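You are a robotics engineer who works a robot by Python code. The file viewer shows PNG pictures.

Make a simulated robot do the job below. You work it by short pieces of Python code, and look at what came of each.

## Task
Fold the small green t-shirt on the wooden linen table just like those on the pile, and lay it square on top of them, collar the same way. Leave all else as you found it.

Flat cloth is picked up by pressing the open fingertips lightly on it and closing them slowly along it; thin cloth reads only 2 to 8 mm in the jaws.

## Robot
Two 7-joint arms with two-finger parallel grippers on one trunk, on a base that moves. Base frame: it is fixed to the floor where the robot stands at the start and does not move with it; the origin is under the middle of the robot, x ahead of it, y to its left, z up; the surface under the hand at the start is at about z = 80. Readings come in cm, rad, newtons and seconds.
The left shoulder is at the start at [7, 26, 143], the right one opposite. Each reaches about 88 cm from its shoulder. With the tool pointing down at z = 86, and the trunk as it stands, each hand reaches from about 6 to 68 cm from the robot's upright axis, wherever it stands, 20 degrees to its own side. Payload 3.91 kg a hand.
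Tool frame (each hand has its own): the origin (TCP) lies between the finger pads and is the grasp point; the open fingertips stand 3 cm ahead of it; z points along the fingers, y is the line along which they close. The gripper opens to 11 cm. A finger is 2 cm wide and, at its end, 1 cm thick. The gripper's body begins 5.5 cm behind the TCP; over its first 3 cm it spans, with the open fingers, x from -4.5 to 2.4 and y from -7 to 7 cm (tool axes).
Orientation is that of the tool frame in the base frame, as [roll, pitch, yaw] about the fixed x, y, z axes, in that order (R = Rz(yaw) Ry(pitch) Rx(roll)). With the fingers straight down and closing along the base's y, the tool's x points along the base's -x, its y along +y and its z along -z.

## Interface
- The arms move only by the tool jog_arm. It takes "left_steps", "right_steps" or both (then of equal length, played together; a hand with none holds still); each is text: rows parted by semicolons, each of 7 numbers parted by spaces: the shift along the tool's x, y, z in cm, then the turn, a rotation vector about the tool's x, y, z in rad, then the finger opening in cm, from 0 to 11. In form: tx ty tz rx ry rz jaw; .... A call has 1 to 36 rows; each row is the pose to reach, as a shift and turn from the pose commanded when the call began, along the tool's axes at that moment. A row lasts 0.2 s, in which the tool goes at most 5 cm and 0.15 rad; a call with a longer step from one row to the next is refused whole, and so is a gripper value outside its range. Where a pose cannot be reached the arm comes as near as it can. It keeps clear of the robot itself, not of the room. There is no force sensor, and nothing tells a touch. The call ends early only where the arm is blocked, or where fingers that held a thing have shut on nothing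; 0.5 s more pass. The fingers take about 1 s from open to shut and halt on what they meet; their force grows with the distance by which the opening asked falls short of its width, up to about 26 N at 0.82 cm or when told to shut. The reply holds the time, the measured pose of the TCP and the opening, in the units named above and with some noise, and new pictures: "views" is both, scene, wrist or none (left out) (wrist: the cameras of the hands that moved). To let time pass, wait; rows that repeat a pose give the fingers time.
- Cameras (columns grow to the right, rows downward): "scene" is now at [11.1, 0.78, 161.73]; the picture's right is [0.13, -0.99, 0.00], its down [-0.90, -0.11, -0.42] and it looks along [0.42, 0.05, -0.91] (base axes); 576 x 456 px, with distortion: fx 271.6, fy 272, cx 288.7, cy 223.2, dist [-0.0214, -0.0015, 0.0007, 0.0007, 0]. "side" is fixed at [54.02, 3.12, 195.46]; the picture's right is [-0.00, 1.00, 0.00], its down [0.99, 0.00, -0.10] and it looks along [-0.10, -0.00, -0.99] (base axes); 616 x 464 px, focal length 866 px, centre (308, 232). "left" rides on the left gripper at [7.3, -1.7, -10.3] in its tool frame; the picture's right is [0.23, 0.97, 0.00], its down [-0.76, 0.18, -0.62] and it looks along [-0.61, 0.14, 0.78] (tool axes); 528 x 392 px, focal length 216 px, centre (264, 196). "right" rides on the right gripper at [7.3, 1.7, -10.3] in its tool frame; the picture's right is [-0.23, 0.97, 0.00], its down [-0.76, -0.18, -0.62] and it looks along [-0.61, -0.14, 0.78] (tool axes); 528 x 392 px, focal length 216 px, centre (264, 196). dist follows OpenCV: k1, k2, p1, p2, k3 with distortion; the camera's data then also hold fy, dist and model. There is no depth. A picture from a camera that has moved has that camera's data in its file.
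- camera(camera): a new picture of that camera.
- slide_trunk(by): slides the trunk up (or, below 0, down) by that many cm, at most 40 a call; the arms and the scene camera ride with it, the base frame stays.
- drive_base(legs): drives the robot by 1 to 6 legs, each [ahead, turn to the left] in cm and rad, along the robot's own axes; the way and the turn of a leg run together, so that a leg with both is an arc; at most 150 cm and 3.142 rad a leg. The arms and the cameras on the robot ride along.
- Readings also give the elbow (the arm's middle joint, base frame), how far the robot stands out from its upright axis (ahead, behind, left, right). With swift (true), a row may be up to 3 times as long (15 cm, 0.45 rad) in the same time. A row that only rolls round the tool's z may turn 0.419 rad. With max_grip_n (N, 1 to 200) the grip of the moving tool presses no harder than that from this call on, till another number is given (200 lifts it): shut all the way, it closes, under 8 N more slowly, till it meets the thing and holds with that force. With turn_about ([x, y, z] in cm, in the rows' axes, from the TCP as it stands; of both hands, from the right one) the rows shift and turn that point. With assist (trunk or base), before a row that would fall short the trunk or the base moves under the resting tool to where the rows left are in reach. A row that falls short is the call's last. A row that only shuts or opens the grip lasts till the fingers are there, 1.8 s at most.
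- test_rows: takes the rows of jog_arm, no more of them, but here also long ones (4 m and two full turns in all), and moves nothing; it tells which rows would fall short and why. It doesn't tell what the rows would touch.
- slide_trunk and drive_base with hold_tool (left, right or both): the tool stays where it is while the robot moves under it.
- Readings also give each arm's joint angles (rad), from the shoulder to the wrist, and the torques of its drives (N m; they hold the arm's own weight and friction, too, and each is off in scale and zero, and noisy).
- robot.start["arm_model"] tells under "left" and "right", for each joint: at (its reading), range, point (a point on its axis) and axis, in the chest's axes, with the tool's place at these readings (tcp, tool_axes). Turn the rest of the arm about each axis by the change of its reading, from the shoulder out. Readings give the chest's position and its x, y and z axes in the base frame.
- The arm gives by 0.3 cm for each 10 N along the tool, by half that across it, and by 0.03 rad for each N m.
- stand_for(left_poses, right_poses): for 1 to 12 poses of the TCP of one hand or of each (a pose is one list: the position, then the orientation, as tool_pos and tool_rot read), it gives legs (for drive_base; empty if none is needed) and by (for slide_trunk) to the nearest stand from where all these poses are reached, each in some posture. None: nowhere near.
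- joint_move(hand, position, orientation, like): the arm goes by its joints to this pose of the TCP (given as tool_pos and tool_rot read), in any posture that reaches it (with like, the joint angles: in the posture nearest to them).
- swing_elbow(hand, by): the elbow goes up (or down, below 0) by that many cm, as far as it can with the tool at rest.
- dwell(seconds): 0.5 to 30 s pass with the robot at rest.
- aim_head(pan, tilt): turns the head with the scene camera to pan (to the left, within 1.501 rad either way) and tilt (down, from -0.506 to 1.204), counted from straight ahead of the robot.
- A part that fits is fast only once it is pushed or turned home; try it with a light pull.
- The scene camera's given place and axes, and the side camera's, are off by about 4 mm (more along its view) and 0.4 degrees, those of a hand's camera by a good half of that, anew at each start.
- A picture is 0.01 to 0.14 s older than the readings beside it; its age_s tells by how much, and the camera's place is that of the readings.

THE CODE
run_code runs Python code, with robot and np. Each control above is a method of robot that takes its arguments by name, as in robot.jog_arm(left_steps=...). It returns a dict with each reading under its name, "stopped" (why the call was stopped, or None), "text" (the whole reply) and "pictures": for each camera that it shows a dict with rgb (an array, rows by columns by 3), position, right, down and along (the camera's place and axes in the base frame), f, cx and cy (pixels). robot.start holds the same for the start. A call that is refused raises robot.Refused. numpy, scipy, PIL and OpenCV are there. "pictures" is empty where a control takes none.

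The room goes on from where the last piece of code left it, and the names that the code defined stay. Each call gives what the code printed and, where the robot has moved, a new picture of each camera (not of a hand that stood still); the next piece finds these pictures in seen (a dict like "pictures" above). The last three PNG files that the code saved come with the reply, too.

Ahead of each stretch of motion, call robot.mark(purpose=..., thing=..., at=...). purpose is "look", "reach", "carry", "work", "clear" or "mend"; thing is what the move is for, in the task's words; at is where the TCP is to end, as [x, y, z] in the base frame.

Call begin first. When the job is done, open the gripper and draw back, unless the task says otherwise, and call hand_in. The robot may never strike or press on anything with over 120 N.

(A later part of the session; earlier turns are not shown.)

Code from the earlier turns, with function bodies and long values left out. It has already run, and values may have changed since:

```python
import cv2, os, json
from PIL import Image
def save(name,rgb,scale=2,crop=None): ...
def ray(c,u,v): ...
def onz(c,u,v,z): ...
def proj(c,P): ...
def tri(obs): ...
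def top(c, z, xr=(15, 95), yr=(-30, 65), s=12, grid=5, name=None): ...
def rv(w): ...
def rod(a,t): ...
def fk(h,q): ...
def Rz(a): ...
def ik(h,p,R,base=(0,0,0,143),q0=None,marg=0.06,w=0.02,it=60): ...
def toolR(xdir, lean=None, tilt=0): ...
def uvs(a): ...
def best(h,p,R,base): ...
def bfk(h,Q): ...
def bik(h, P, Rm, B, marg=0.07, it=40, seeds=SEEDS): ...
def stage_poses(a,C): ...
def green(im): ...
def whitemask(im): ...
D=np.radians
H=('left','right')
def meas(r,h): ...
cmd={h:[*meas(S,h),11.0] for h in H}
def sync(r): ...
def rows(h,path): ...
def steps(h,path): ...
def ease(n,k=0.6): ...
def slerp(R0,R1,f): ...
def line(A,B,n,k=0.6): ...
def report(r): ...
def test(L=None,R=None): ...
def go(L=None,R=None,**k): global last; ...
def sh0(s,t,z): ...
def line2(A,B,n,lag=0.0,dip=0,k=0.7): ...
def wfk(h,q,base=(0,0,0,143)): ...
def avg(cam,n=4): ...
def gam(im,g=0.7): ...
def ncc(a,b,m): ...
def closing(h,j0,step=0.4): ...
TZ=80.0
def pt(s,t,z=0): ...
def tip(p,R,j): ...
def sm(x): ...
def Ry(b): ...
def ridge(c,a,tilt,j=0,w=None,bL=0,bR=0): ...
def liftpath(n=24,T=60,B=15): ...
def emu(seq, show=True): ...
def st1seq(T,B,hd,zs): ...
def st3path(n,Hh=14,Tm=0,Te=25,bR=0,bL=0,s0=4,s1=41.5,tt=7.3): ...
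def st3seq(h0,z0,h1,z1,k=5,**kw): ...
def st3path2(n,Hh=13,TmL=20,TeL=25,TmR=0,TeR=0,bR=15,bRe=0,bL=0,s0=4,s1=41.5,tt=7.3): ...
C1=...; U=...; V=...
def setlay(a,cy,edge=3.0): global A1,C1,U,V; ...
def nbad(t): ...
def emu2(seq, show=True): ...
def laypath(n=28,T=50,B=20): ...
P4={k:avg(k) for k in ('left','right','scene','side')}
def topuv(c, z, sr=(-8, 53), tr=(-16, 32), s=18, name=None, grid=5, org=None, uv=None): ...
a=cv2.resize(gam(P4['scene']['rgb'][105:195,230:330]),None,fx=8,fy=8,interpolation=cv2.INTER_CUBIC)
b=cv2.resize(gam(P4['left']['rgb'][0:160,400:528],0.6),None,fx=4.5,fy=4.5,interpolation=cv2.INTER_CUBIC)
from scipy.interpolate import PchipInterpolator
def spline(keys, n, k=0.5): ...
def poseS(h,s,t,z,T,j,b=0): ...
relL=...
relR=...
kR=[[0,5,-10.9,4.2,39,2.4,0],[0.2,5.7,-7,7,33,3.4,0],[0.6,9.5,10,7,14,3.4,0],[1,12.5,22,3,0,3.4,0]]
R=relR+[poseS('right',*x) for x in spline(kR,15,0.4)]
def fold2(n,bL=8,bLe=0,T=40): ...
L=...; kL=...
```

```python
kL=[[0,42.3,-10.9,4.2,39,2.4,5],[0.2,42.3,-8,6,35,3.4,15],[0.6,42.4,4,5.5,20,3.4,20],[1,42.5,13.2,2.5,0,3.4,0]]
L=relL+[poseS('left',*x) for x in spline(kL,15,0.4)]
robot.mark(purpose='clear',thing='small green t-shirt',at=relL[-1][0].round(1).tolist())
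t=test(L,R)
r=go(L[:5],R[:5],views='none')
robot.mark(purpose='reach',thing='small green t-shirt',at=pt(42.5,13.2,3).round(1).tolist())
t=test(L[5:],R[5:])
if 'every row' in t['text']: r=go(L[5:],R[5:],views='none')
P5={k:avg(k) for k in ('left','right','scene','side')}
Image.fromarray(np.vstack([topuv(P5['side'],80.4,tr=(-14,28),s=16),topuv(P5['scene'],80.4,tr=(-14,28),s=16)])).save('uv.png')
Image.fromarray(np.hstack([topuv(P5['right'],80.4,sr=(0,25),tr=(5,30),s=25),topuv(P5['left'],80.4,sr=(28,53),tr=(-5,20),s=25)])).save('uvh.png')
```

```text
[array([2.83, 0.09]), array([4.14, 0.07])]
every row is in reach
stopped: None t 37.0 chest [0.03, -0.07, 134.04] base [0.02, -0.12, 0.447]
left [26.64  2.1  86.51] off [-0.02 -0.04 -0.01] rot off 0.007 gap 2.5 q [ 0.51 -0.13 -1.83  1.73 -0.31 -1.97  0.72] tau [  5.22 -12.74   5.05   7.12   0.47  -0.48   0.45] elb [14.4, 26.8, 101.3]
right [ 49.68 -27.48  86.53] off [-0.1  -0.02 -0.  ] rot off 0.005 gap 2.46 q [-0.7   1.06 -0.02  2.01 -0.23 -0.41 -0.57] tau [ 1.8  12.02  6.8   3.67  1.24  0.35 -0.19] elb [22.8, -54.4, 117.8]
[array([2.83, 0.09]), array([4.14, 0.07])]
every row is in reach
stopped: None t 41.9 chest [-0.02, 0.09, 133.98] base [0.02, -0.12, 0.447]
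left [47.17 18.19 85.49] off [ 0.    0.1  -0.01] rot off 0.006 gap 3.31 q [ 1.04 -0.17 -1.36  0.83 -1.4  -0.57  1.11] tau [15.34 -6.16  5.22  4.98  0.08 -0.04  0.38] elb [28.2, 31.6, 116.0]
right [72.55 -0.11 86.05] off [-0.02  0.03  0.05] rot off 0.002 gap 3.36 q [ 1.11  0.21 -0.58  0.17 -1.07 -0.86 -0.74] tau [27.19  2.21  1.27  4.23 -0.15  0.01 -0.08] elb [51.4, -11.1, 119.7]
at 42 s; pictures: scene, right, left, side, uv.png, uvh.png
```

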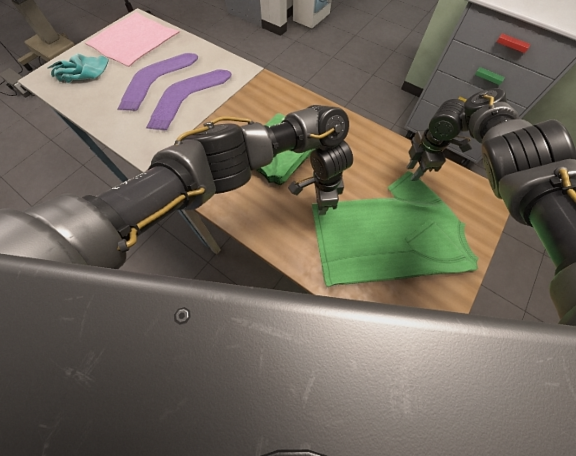

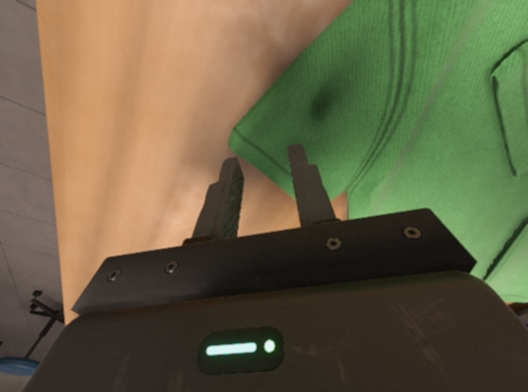

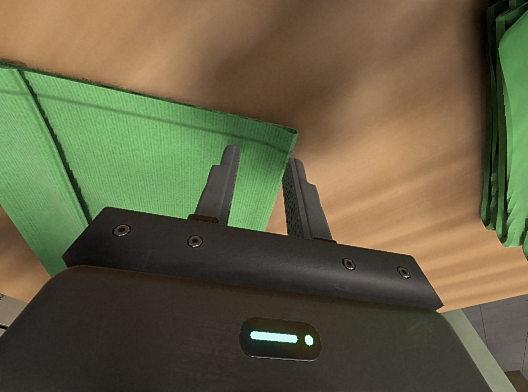

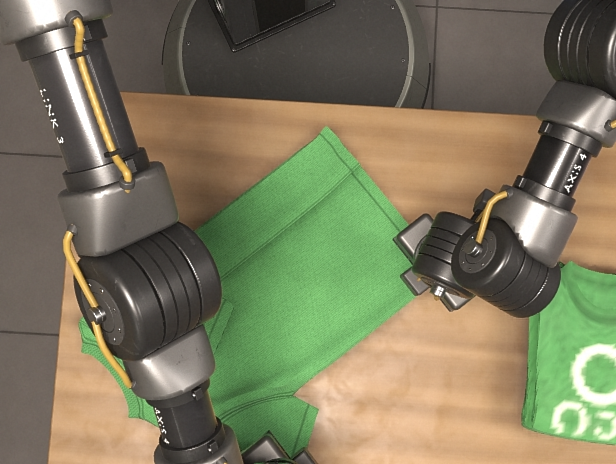

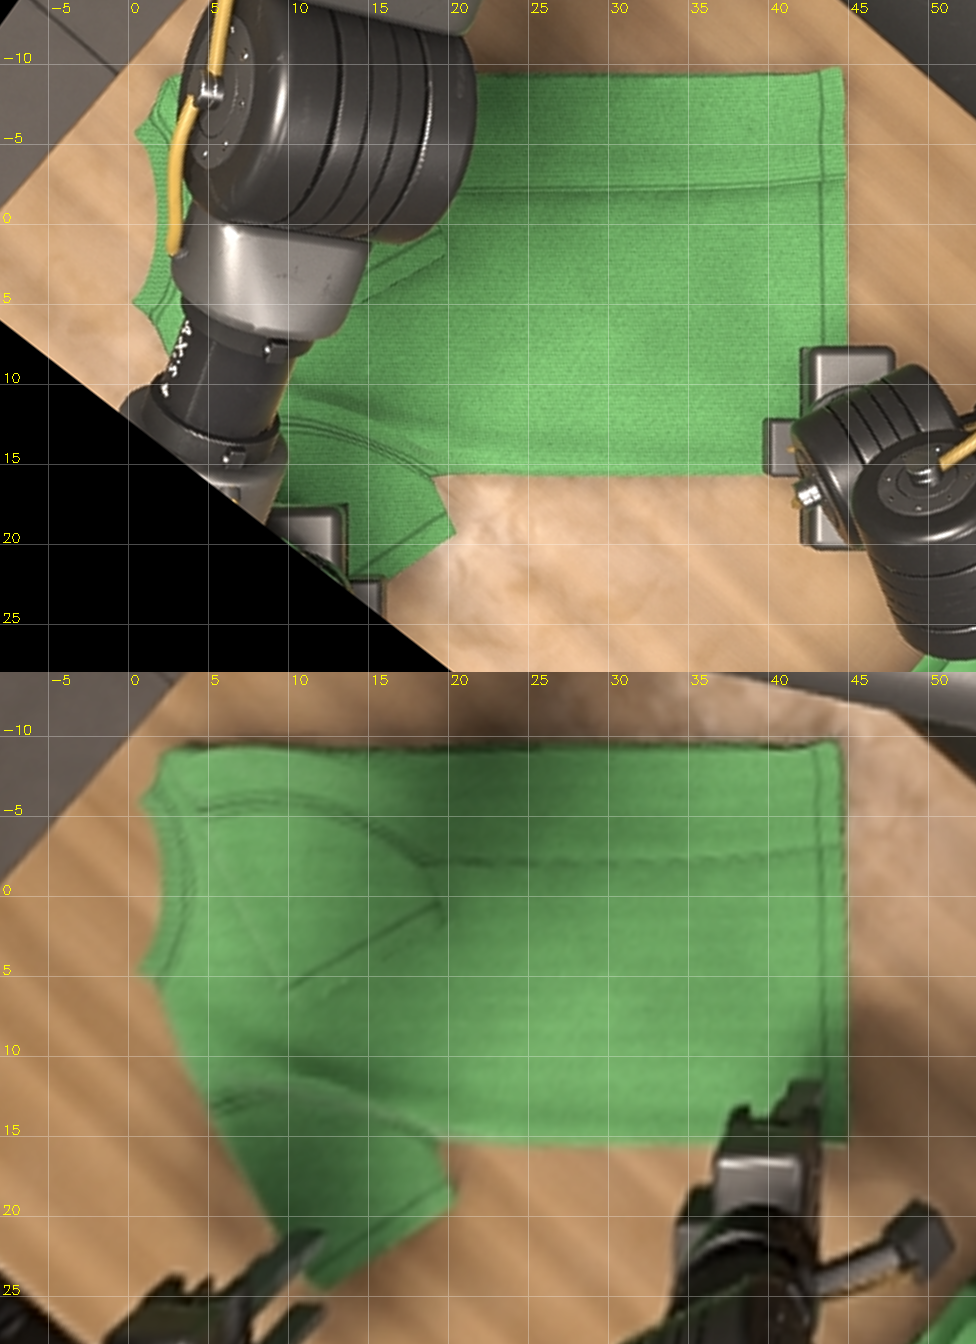

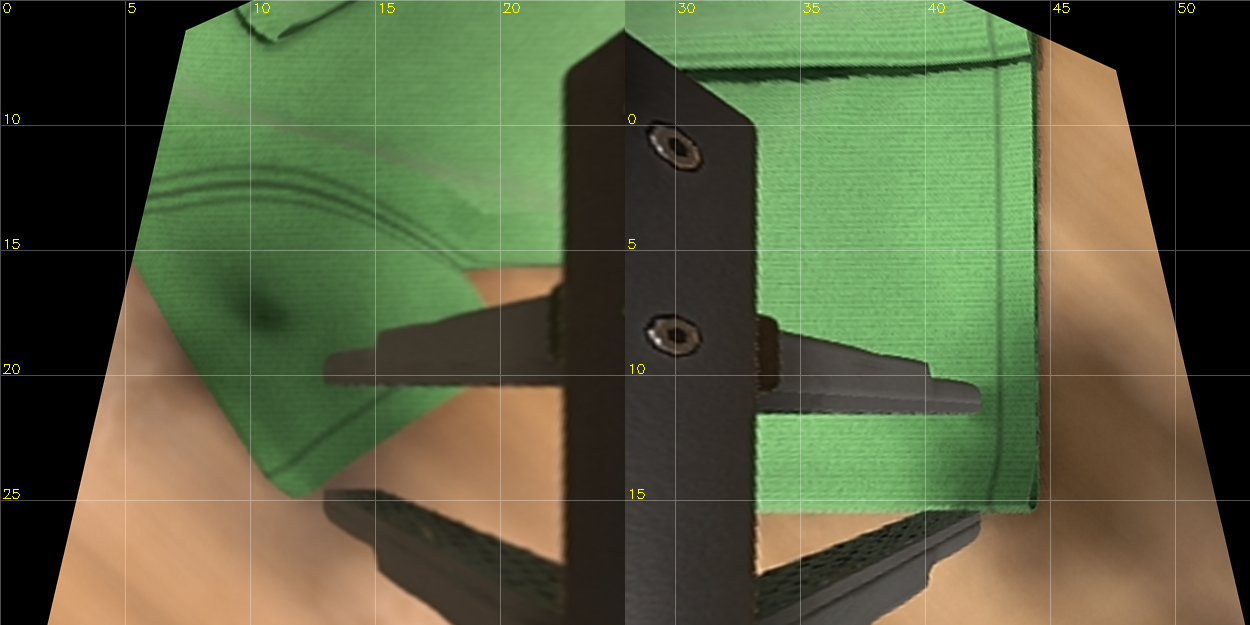

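```python
dL=line(cmd['left'],poseS('left',42.2,13.0,-0.1,0,3.4),4); dR=line(cmd['right'],poseS('right',12.2,21.8,-0.1,0,3.4),4)
def pinchS(h,s,tc,j0=3.4,z=-0.1):
    js=[3.05,2.7,2.35,2.0,1.65,1.3,0,0]
    return [poseS(h,s,tc-(j0-max(j,0.5))/2,z,0,j) for j in js]
cL=pinchS('left',42.2,13.0);cR=pinchS('right',12.2,21.8)
t=test(dL+cL,dR+cR)
if 'every row' in t['text']:
    r=go(dL,dR,views='none')
    offs=[meas(r,h)[0][2]-cmd[h][0][2] for h in H]; print(offs)
    if all(0.15<o<0.7 for o in offs):
        r=go(cL,cR,views='wrist')
        a=cv2.resize(gam(r['pictures']['left']['rgb'][80:240,170:350]),None,fx=4,fy=4,interpolation=cv2.INTER_CUBIC)
        b=cv2.resize(gam(r['pictures']['right']['rgb'][80:240,170:350]),None,fx=4,fy=4,interpolation=cv2.INTER_CUBIC)
        Image.fromarray(np.hstack([a,b])).save('pinch.png')
```

```text
[array([0.8, 0. ]), array([0.96, 0.  ])]
every row is in reach
stopped: None t 43.1 chest [-0.13, -0.02, 134.11] base [0.02, -0.12, 0.447]
left [47.21 17.76 83.24] off [0.02 0.03 0.34] rot off 0.004 gap 3.3 q [ 1.02 -0.2  -1.39  0.73 -1.31 -0.56  1.03] tau [13.2  -5.98  4.76  3.49  0.32  0.12  0.44] elb [28.0, 30.2, 115.4]
right [72.53 -0.48 83.24] off [-0.07  0.02  0.34] rot off 0.006 gap 3.36 q [ 1.04  0.19 -0.39  0.17 -0.84 -0.98 -0.99] tau [23.6   2.53  0.31  3.58 -0.07 -0.11 -0.09] elb [50.5, -11.5, 117.6]
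[np.float64(0.3399999999999892), np.float64(0.3399999999999892)]
stopped: None t 45.2 chest [-0.1, 0.0, 134.09] base [0.02, -0.12, 0.447]
left [46.04 16.89 83.25] off [-0.01  0.06  0.35] rot off 0.008 gap 0.49 q [ 0.99 -0.18 -1.39  0.82 -1.34 -0.6   1.1 ] tau [11.35 -6.07  4.22  3.55 -0.15  0.29  0.42] elb [27.4, 30.8, 114.6]
right [71.52 -1.31 83.25] off [0.06 0.08 0.35] rot off 0.006 gap 0.24 q [ 0.95  0.24 -0.37  0.37 -1.   -1.04 -0.83] tau [21.65  2.79  1.04  3.73 -0.29 -0.21 -0.07] elb [49.6, -14.0, 115.0]
at 45 s; pictures: scene, right, left, side, pinch.png
```

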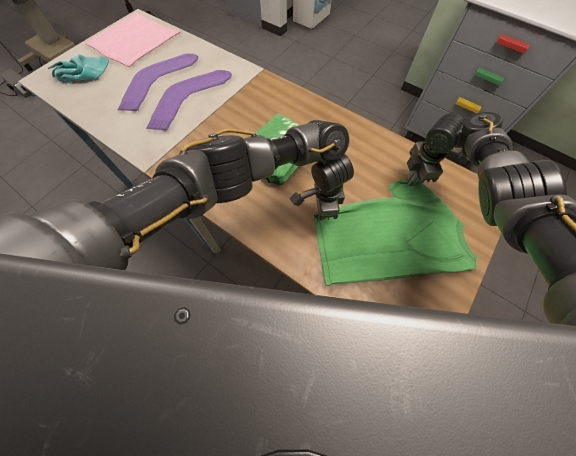

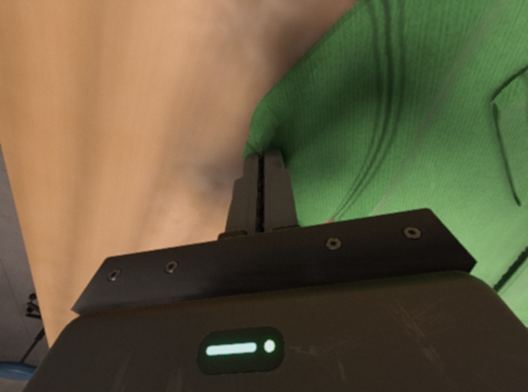

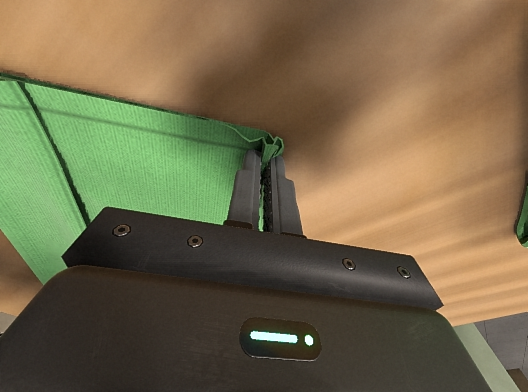

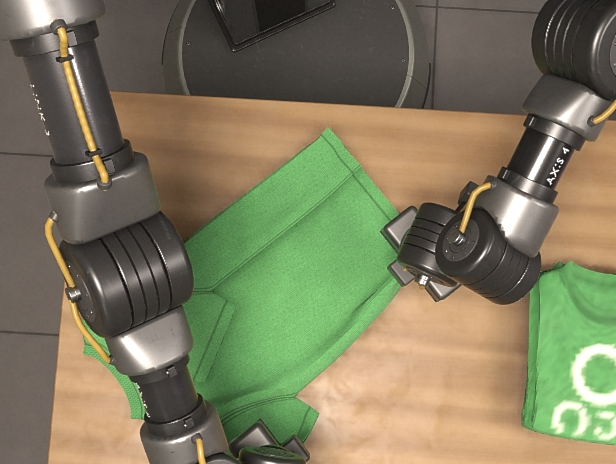

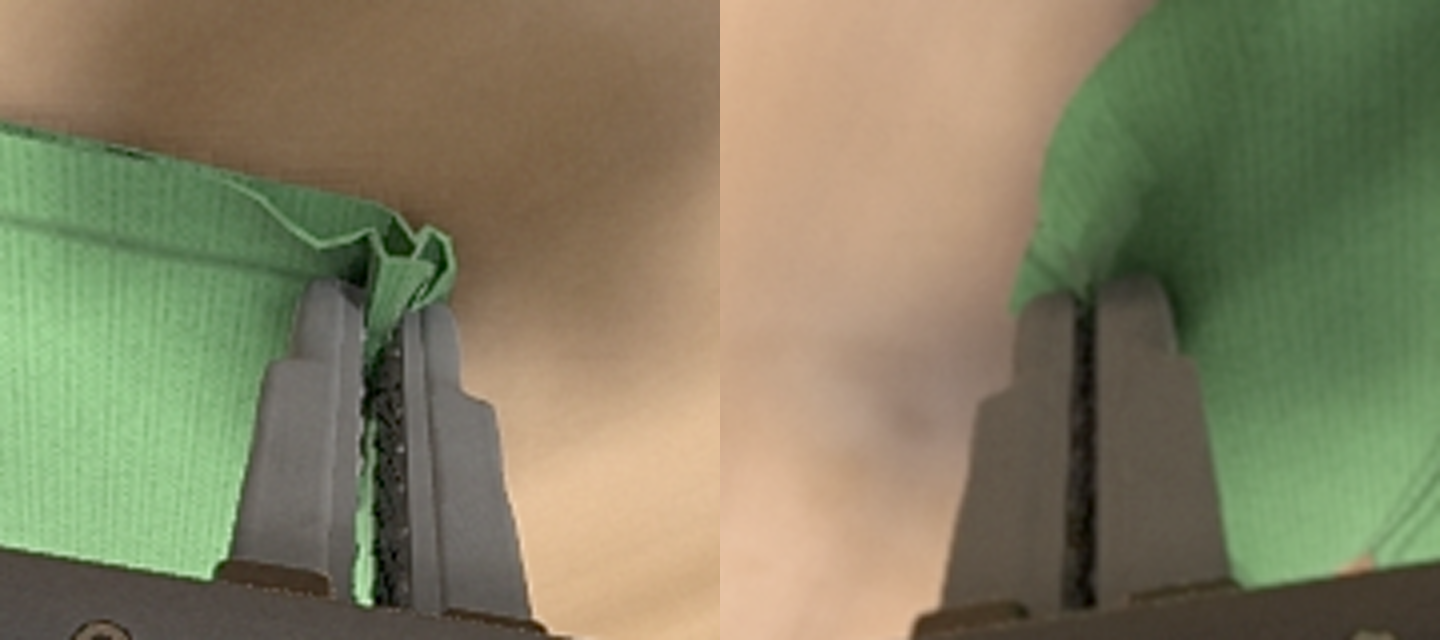

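```python
P6={k:avg(k) for k in ('left','right','scene','side')}
r=robot.camera(camera='side'); print(r['text'][:900])
print({h:(cmd[h][0],cmd[h][2]) for h in H})
Image.fromarray(np.vstack([topuv(P6['side'],80.4,tr=(-14,28),s=16),topuv(P6['scene'],80.4,tr=(-14,28),s=16)])).save('uv.png')
save('r6.png',gam(P6['right']['rgb']),4,(180,40,420,250))
def fold2(n,bL=10,bLe=0,T=40,hinge=8.5):
    L=[];R=[]
    for f in ease(n,0.6):
        b=np.pi*f
        L.append(poseS('left',42.2,hinge+(11.55-hinge)*np.cos(b)+0.2*f,3.0*np.sin(b)+0.25+1.3*f,T*f,0,bL*np.sin(b)+bLe*f))
        R.append(poseS('right',12.2,hinge+(20.35-hinge)*np.cos(b)+0.2*f,9.5*np.sin(b)+0.25+1.9*f,T*f,0))
    return L,R
L,R=fold2(20); t=test(L,R)
```

```text
taken
{'left': (array([46.05, 16.83, 82.9 ]), 0), 'right': (array([71.46, -1.39, 82.9 ]), 0)}
[array([0.74, 0.05]), array([2.53, 0.04])]
every row is in reach
at 45 s; pictures: scene, side, uv.png, r6.png
```

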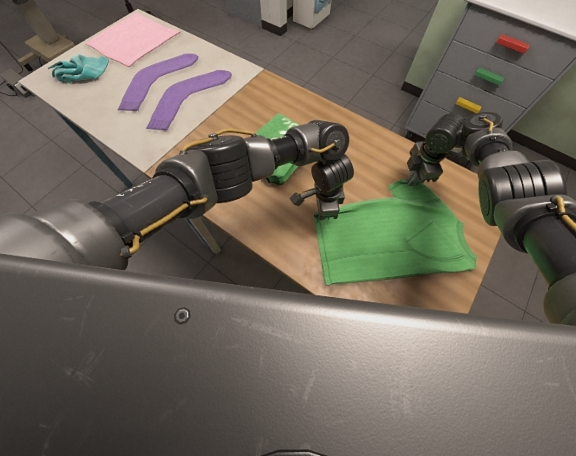

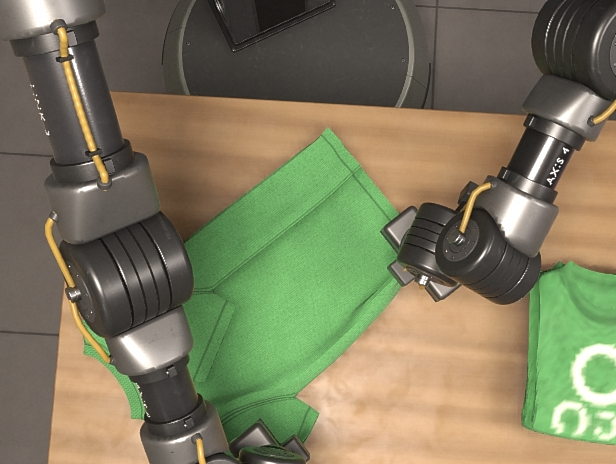

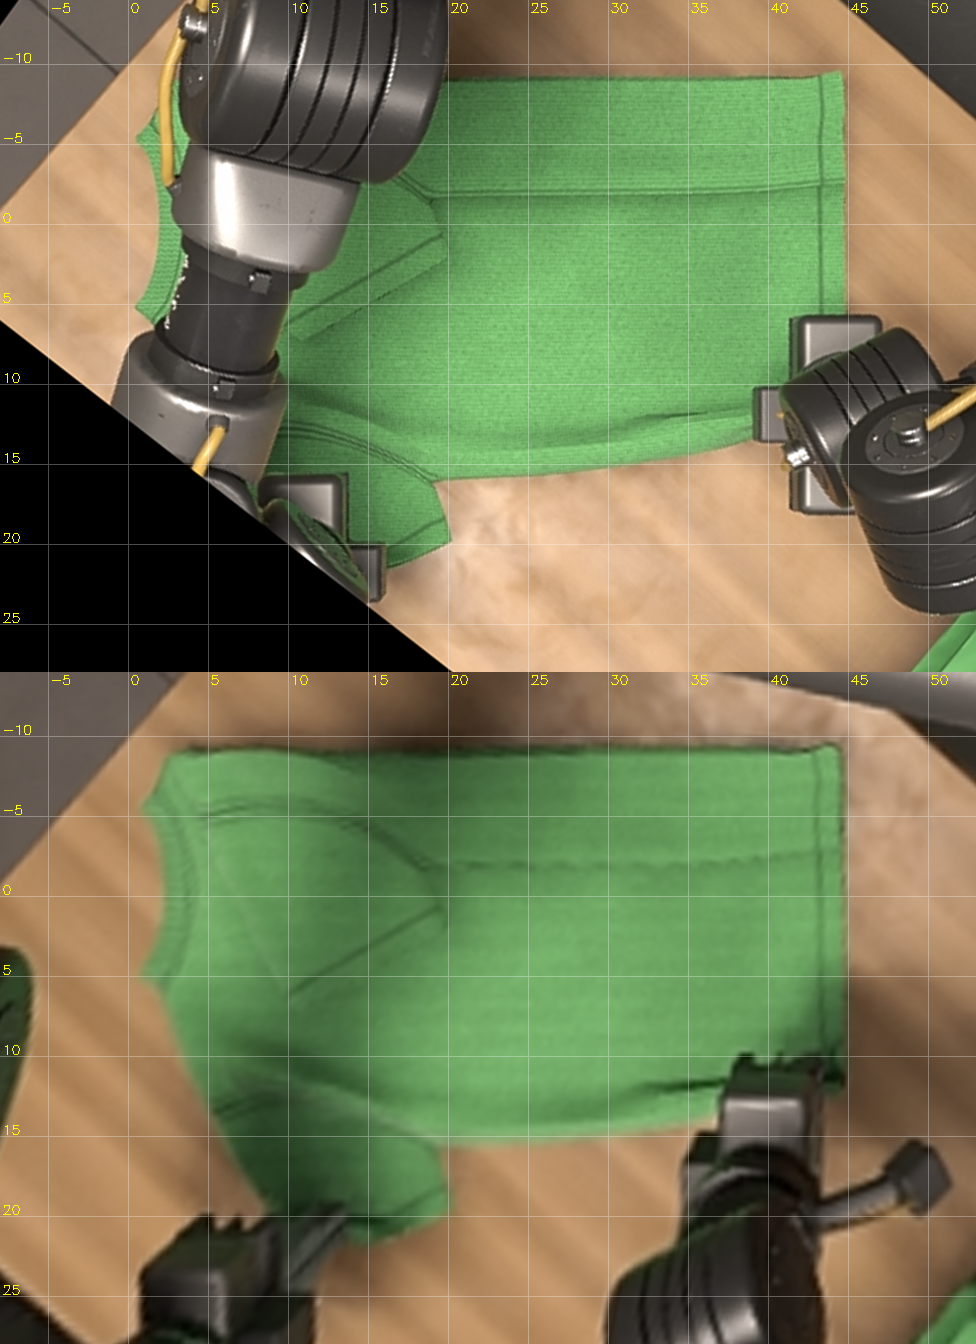

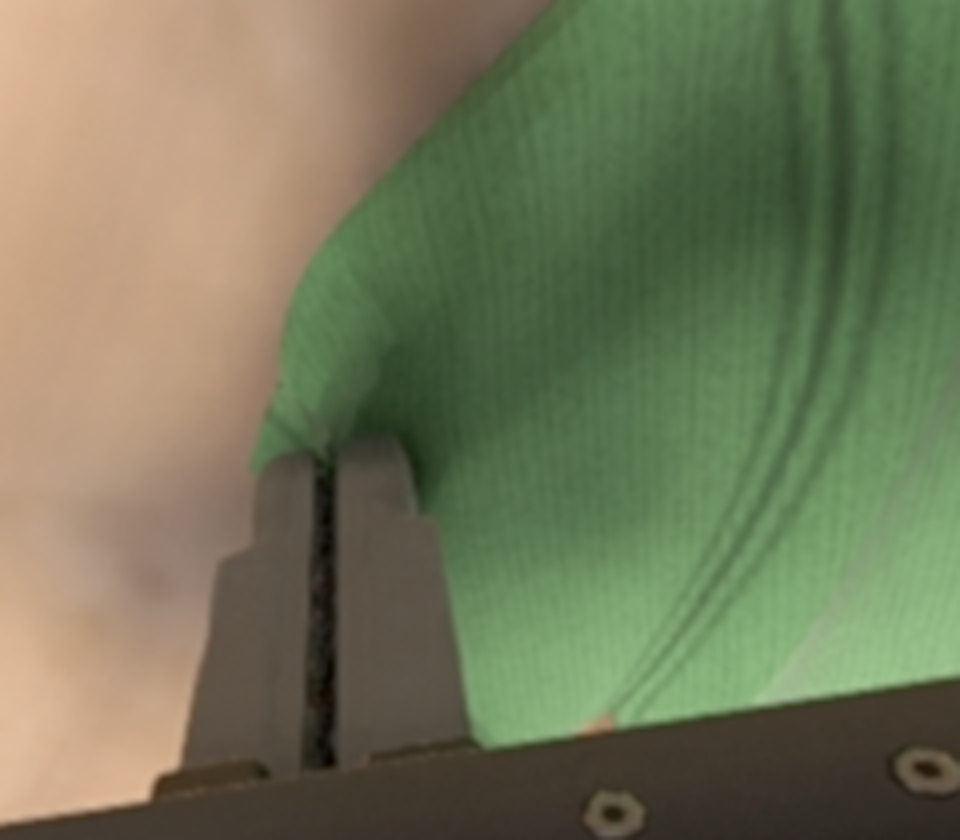

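```python
L,R=fold2(20,hinge=8.6); t=test(L,R)
if 'every row' in t['text']:
    robot.mark(purpose='work',thing='small green t-shirt',at=L[-1][0].round(1).tolist())
    r=go(L,R,views='none')
    P7={k:avg(k) for k in ('left','right','scene','side')}
    Image.fromarray(np.vstack([topuv(P7['side'],80.8,sr=(-5,50),tr=(-14,18),s=20),topuv(P7['scene'],80.8,sr=(-5,50),tr=(-14,18),s=20)])).save('uv.png')
    a=cv2.resize(gam(P7['left']['rgb'][50:240,150:380]),None,fx=3,fy=3,interpolation=cv2.INTER_CUBIC)
    b=cv2.resize(gam(P7['right']['rgb'][50:240,150:380]),None,fx=3,fy=3,interpolation=cv2.INTER_CUBIC)
    Image.fromarray(np.hstack([a,b])).save('pinch.png')
```

```text
[array([0.72, 0.05]), array([2.51, 0.04])]
every row is in reach
stopped: None t 52.1 chest [0.03, -0.03, 133.93] base [0.02, -0.12, 0.447]
left [40.02 12.13 83.85] off [-0.02 -0.01  0.  ] rot off 0.003 gap 0.33 q [ 0.61 -0.1  -1.43  1.41 -1.   -1.7   1.04] tau [ 9.36 -9.62  4.83  7.11  0.38 -0.71  0.42] elb [18.0, 29.6, 103.7]
right [ 51.6  -16.83  84.43] off [ 0.02  0.09 -0.02] rot off 0.004 gap 0.21 q [ 0.06  1.14 -0.98  2.    0.07 -0.64 -0.46] tau [ 7.49 13.65  6.42  4.31  1.32  0.16 -0.15] elb [34.2, -49.4, 115.8]
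at 52 s; pictures: scene, right, left, side, uv.png, pinch.png
```

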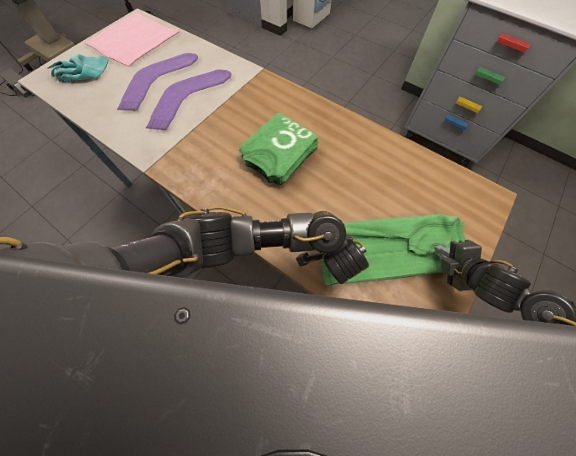

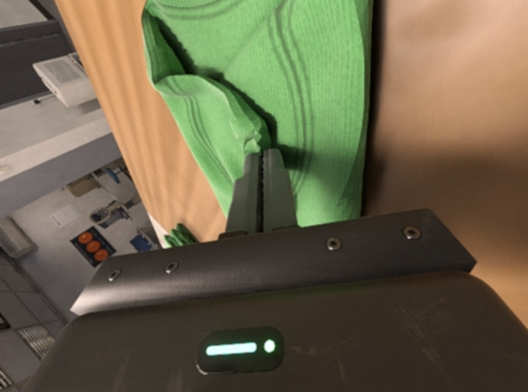

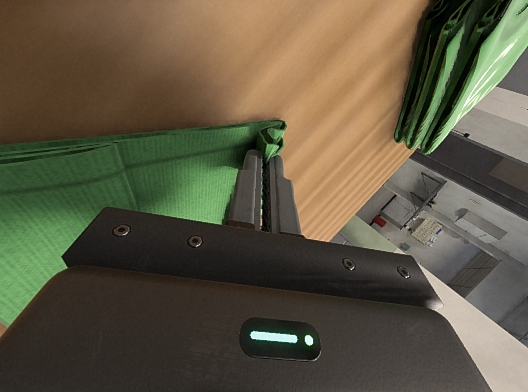

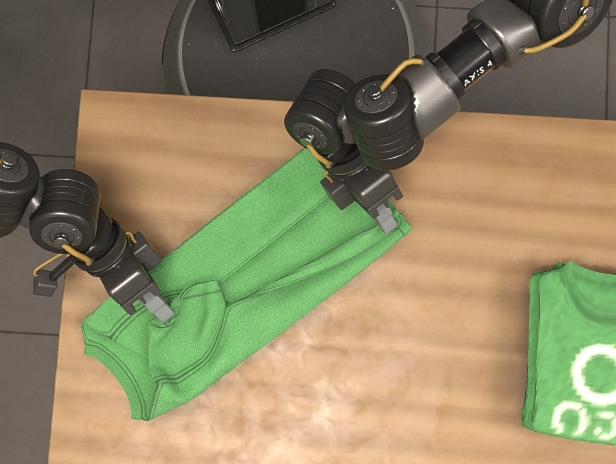

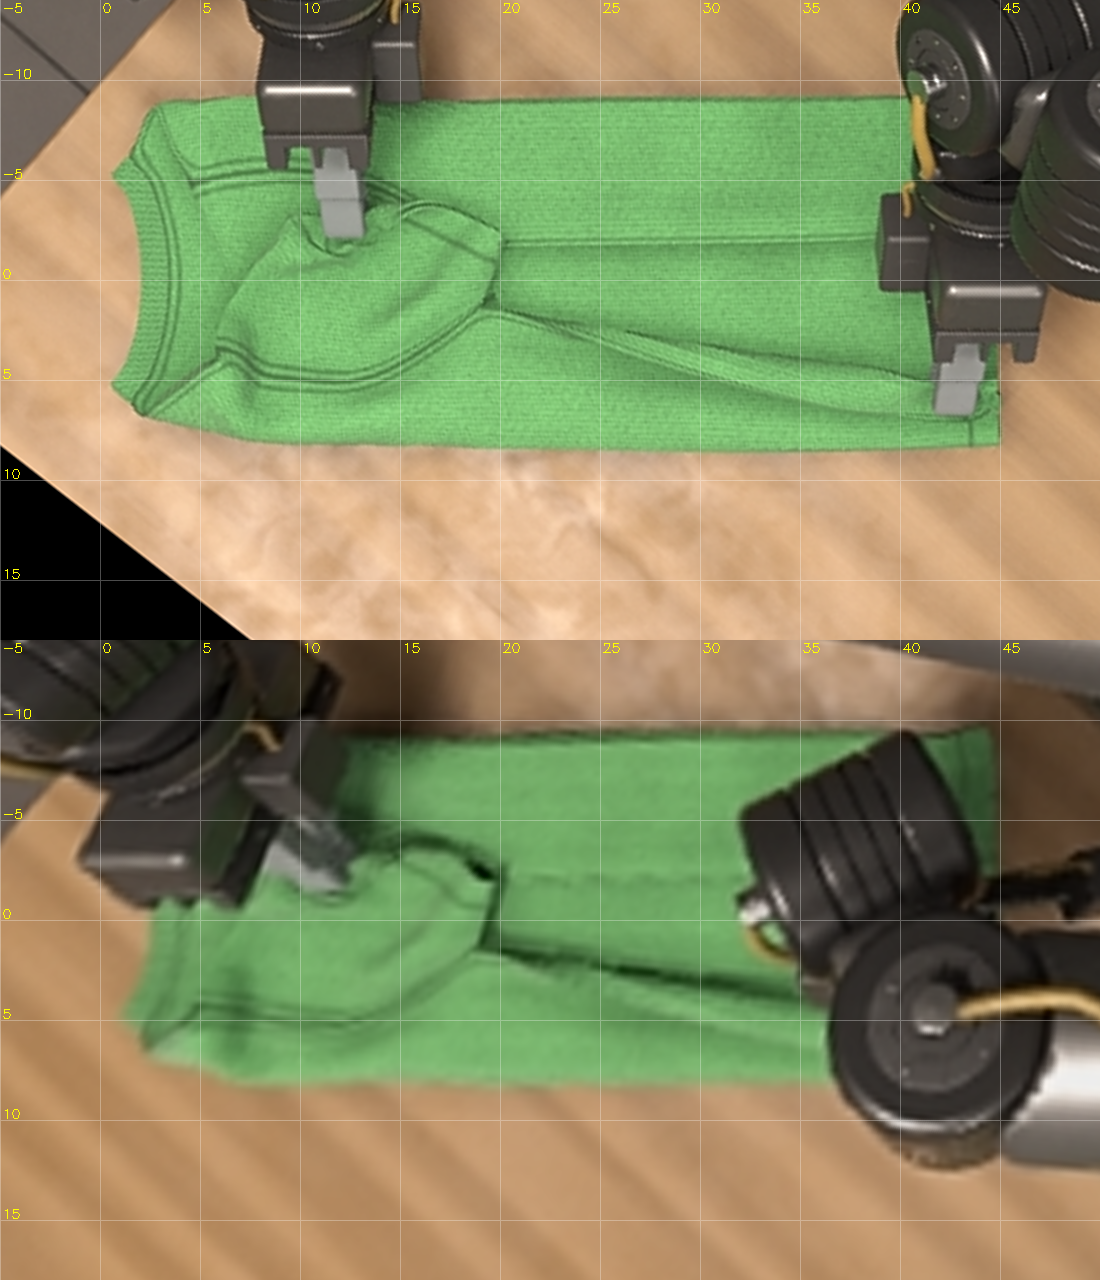

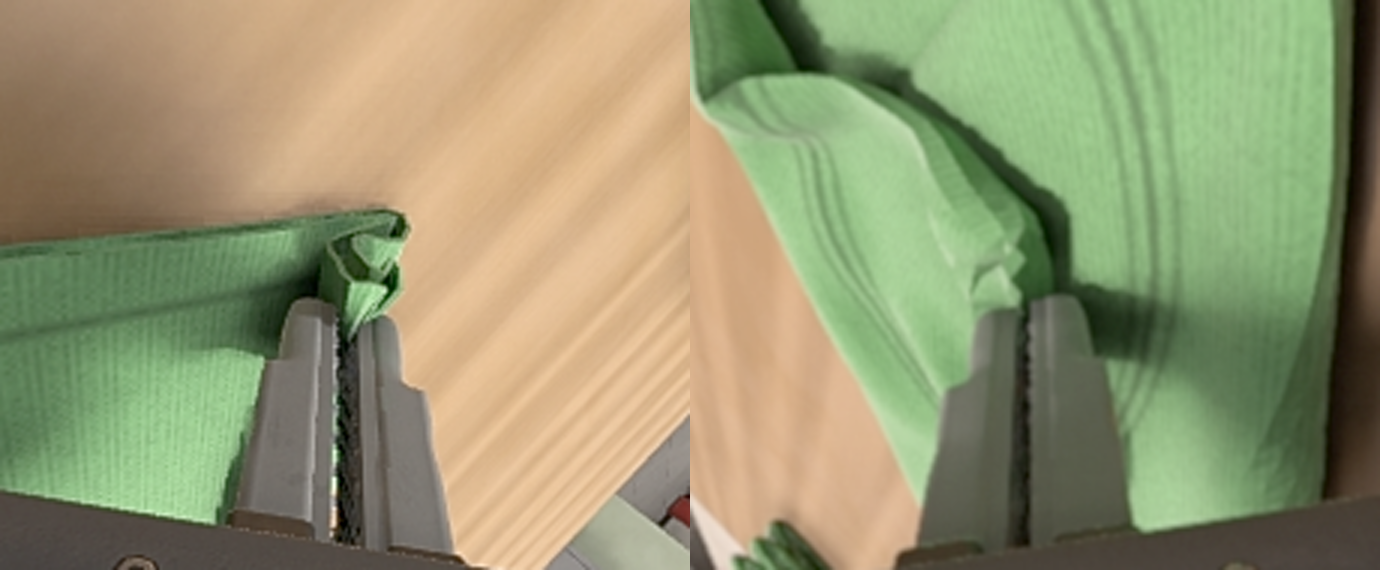

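```python
tl=8.6-(11.55-8.6)+0.2; tr_=8.6-(20.35-8.6)+0.2
relL=[poseS('left',42.2,tl,1.7,40,1.3),poseS('left',42.2,tl-0.1,1.85,40,1.7),poseS('left',42.2,tl-1.0,1.85,40,1.7),poseS('left',42.2,tl-2.1,1.9,40,1.7),poseS('left',42.2,tl-3.2,2.0,40,1.7),poseS('left',42.2,tl-4.2,2.4,40,1.7,2),poseS('left',42.2,tl-4.9,3.6,39,2.1,5),poseS('left',42.2,tl-5.2,5.5,37,2.6,9),poseS('left',42.2,tl-5.2,7,35,3.0,12)]
relR=[poseS('right',12.2,tr_,2.35,40,1.3),poseS('right',12.2,tr_-0.1,2.55,40,1.7),poseS('right',12.2,tr_-1.0,2.6,40,1.7),poseS('right',12.2,tr_-2.1,2.7,40,1.7),poseS('right',12.2,tr_-3.2,2.9,40,1.7),poseS('right',12.2,tr_-4.2,3.3,40,1.7),poseS('right',12.2,tr_-4.9,4.4,39,2.1),poseS('right',12.2,tr_-5.2,6,37,2.6),poseS('right',12.2,tr_-5.2,7.5,35,3.0)]
t=test(relL,relR)
if 'every row' in t['text']:
    robot.mark(purpose='clear',thing='small green t-shirt',at=relL[-1][0].round(1).tolist())
    r=go(relL,relR,views='none')
    P8={k:avg(k) for k in ('left','right','scene','side')}
    Image.fromarray(np.vstack([topuv(P8['side'],80.8,sr=(-5,50),tr=(-14,18),s=20),topuv(P8['scene'],80.8,sr=(-5,50),tr=(-14,18),s=20)])).save('uv.png')
    Image.fromarray(np.hstack([cv2.resize(gam(P8[h]['rgb'][0:260,100:420]),None,fx=2.3,fy=2.3,interpolation=cv2.INTER_CUBIC) for h in H])).save('pinch.png')
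```

```text
[array([1.97, 0.08]), array([1.68, 0.04])]
every row is in reach
stopped: None t 54.6 chest [0.05, -0.05, 133.93] base [0.02, -0.12, 0.447]
left [35.72  9.58 89.43] off [-0.03  0.    0.03] rot off 0.004 gap 3.03 q [ 0.43 -0.02 -1.21  1.8  -1.05 -1.77  0.84] tau [  7.79 -10.46   3.91   7.64   0.49  -0.51   0.4 ] elb [11.7, 30.5, 100.0]
right [ 47.65 -19.9   89.99] off [0.01 0.09 0.03] rot off 0.004 gap 3.01 q [ 0.02  1.33 -0.97  2.24 -0.04 -0.74 -0.29] tau [ 5.78 14.5   5.36  4.16  1.26  0.04 -0.2 ] elb [34.8, -52.3, 122.5]
at 55 s; pictures: scene, right, left, side, uv.png, pinch.png
```

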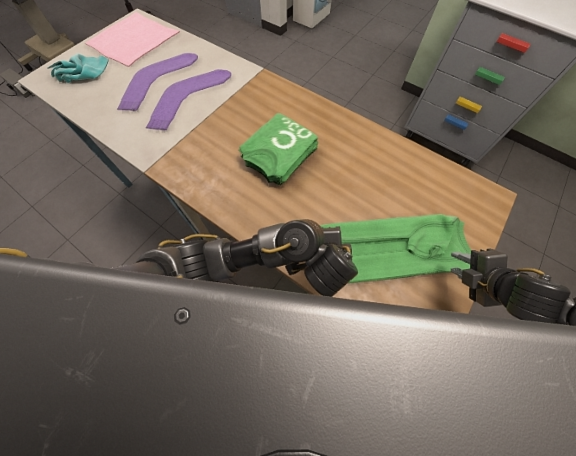

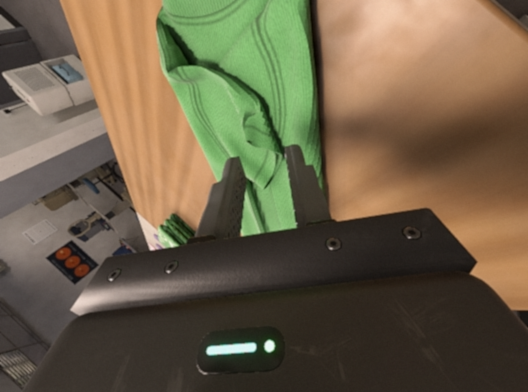

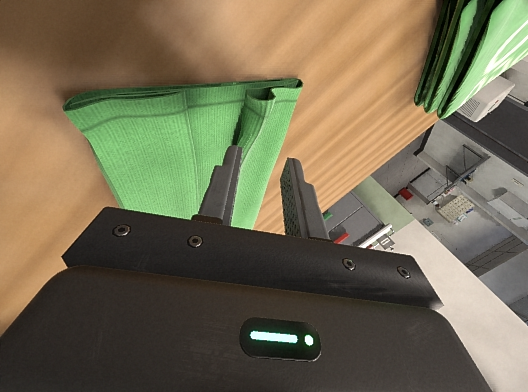

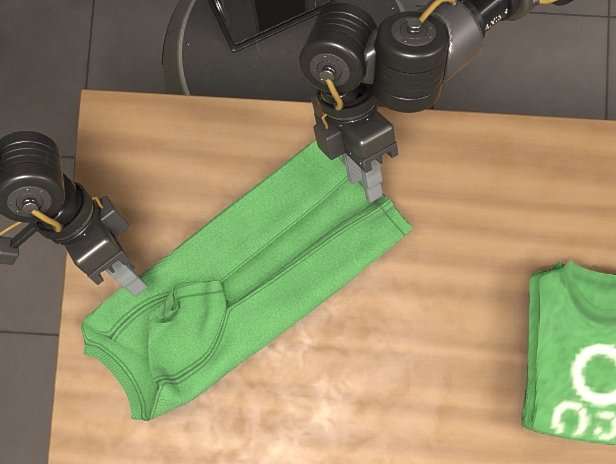

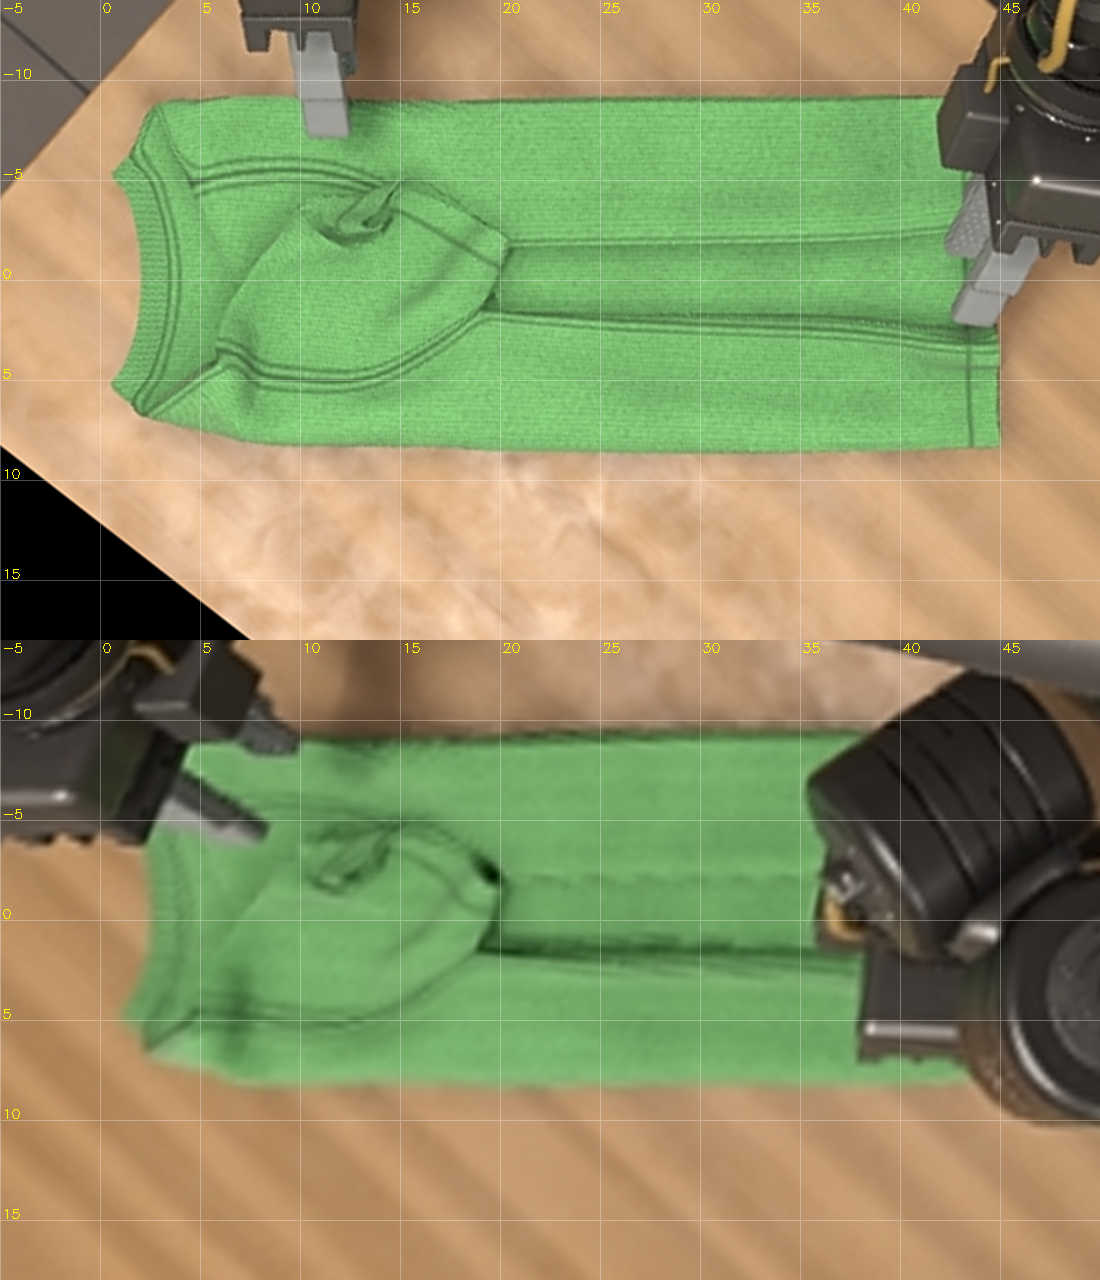

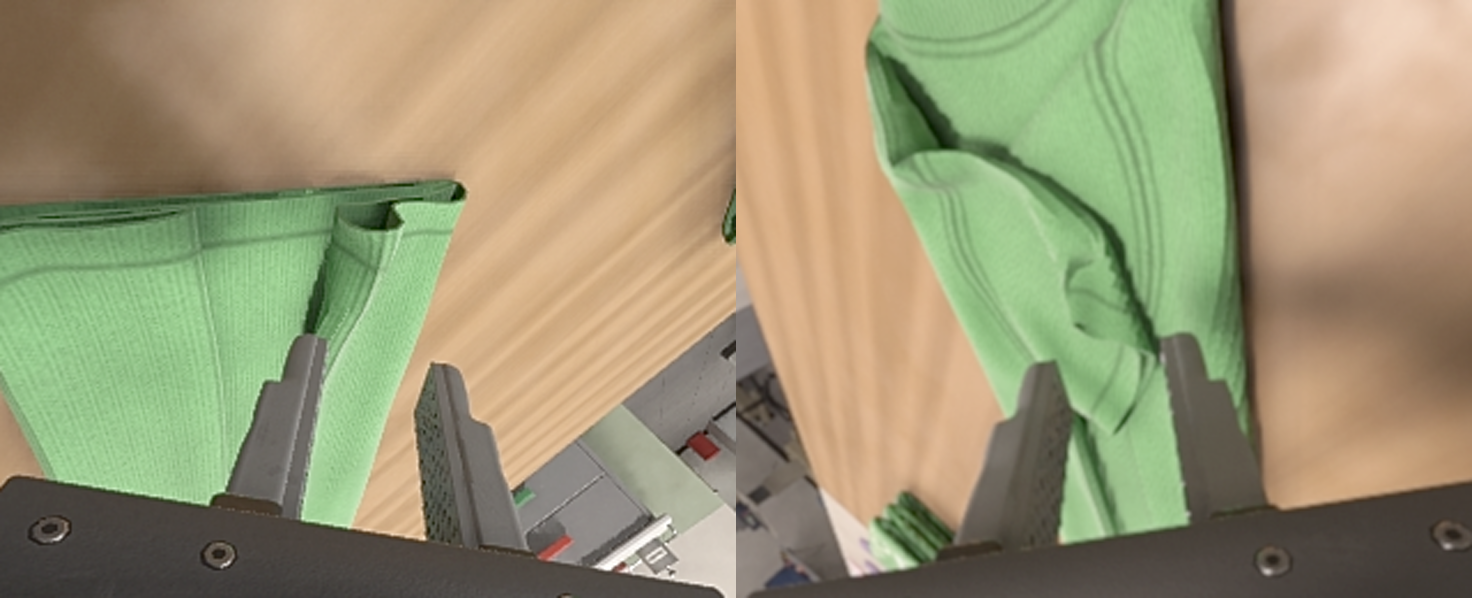

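```python
def st(p): d=np.array(p)-(C1-22.5*U); return np.array([d@U,d@V,p[2]-TZ]).round(2)
def sweep(c1_,c2_,sr,tr,zs,s=15,win=15):
    best=None
    sc_=[]
    for z in zs:
        a=topuv(c1_,z,sr,tr,s,grid=0).astype(np.float32)[...,1];b=topuv(c2_,z,sr,tr,s,grid=0).astype(np.float32)[...,1]
        a=cv2.GaussianBlur(a,(0,0),1.5);b=cv2.GaussianBlur(b,(0,0),1.5)
        f=lambda x:cv2.GaussianBlur(x,(0,0),win)
        a=a-cv2.GaussianBlur(a,(0,0),7);b=b-cv2.GaussianBlur(b,(0,0),7)
        sc_.append(f(a*b)/np.sqrt(f(a*a)*f(b*b)+1e-3))
    sc_=np.array(sc_); return np.array(zs)[sc_.argmax(0)]-TZ,sc_.max(0)
ims=[]
for z in (80.6,81.4,82.2):
    ims.append(np.hstack([topuv(P8['side'],z,(2,22),(-10,10),22),topuv(P8['right'],z,(2,22),(-10,10),22),topuv(P8['left'],z,(28,48),(-10,10),22)]))
Image.fromarray(gam(np.vstack(ims),1.2)).save('lump.png')
Hm,Sc=sweep(P8['side'],P8['right'],(2,22),(-10,10),np.arange(80,83.6,0.2),win=12)
print(np.round(Hm[::22,::22],1)); print(np.round(Sc[::22,::22],1))
```

```text
[[3.4 0.8 1.  1.4 1.4 1.2 0.4 0.4 0.6 0.8 0.8 0.6 0.4 0.4]
 [3.4 3.4 1.  1.4 1.4 1.2 0.6 0.4 0.6 0.8 0.8 0.4 0.4 0.4]
 [0.  0.6 1.  1.  0.8 0.8 0.8 0.8 1.  1.  1.  0.4 0.4 0.4]
 [0.6 1.  1.  1.  0.8 0.8 0.  0.  1.4 1.2 2.2 2.2 2.6 1.4]
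 [0.  0.8 1.  1.  0.8 1.4 0.  1.6 1.4 1.6 1.6 1.8 2.4 1.4]
 [3.4 3.4 1.  1.  1.4 1.2 2.4 2.4 2.4 1.4 1.4 1.8 2.4 3.2]
 [3.4 1.  0.2 1.6 1.4 1.4 2.4 2.4 2.4 2.4 1.6 2.  2.8 3.4]
 [0.6 0.  0.  1.8 1.8 2.  2.2 2.2 1.4 1.4 1.4 1.8 1.8 0.8]
 [0.2 0.  0.  2.  2.  2.  1.2 1.2 1.4 1.4 1.4 1.6 1.8 2.6]
 [0.2 0.  0.6 2.4 2.  1.4 1.4 1.2 1.2 1.4 1.4 1.4 0.  2.6]
 [2.  0.6 0.6 3.4 1.4 1.6 1.6 1.2 1.2 1.4 1.4 2.2 3.2 0. ]
 [1.  1.  0.8 3.4 1.6 1.8 1.8 1.8 2.  2.2 2.2 1.6 0.8 3.2]
 [1.2 2.  0.8 2.4 2.  1.8 1.8 1.8 2.  1.8 1.6 1.6 1.6 1.4]
 [0.6 0.6 0.8 2.4 2.2 2.  1.8 1.8 1.8 3.4 1.6 1.6 1.4 1.4]]
[[0.1 0.2 0.5 0.7 0.9 0.7 0.3 0.3 0.5 0.8 0.8 0.6 0.5 0.2]
 [0.1 0.1 0.4 0.8 0.9 0.7 0.2 0.3 0.6 0.7 0.7 0.6 0.6 0.4]
 [0.1 0.1 0.4 0.5 0.5 0.5 0.3 0.4 0.3 0.4 0.2 0.3 0.3 0.1]
 [0.  0.1 0.4 0.7 0.9 0.7 0.5 0.4 0.5 0.3 0.2 0.3 0.2 0.3]
 [0.2 0.3 0.5 0.8 0.5 0.3 0.3 0.3 0.4 0.3 0.6 0.6 0.5 0.2]
 [0.2 0.1 0.4 0.5 0.6 0.6 0.5 0.4 0.2 0.3 0.8 0.6 0.5 0.3]
 [0.5 0.1 0.4 0.6 0.6 0.5 0.8 0.6 0.4 0.3 0.6 0.4 0.2 0.3]
 [0.4 0.3 0.5 0.7 0.7 0.5 0.4 0.4 0.2 0.3 0.3 0.3 0.4 0.3]
 [0.3 0.4 0.3 0.6 0.6 0.3 0.4 0.4 0.5 0.4 0.2 0.1 0.4 0.4]
 [0.7 0.5 0.3 0.2 0.3 0.5 0.3 0.5 0.6 0.5 0.3 0.2 0.3 0.2]
 [0.4 0.4 0.3 0.3 0.4 0.3 0.2 0.2 0.4 0.5 0.3 0.1 0.2 0.1]
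 [0.3 0.2 0.2 0.2 0.4 0.4 0.5 0.3 0.4 0.5 0.3 0.2 0.1 0. ]
 [0.4 0.2 0.3 0.3 0.3 0.7 0.7 0.7 0.6 0.5 0.7 0.7 0.3 0.2]
 [0.2 0.4 0.6 0.5 0.3 0.4 0.4 0.6 0.4 0.4 0.7 0.7 0.3 0.3]]
at 55 s; pictures: lump.png
```

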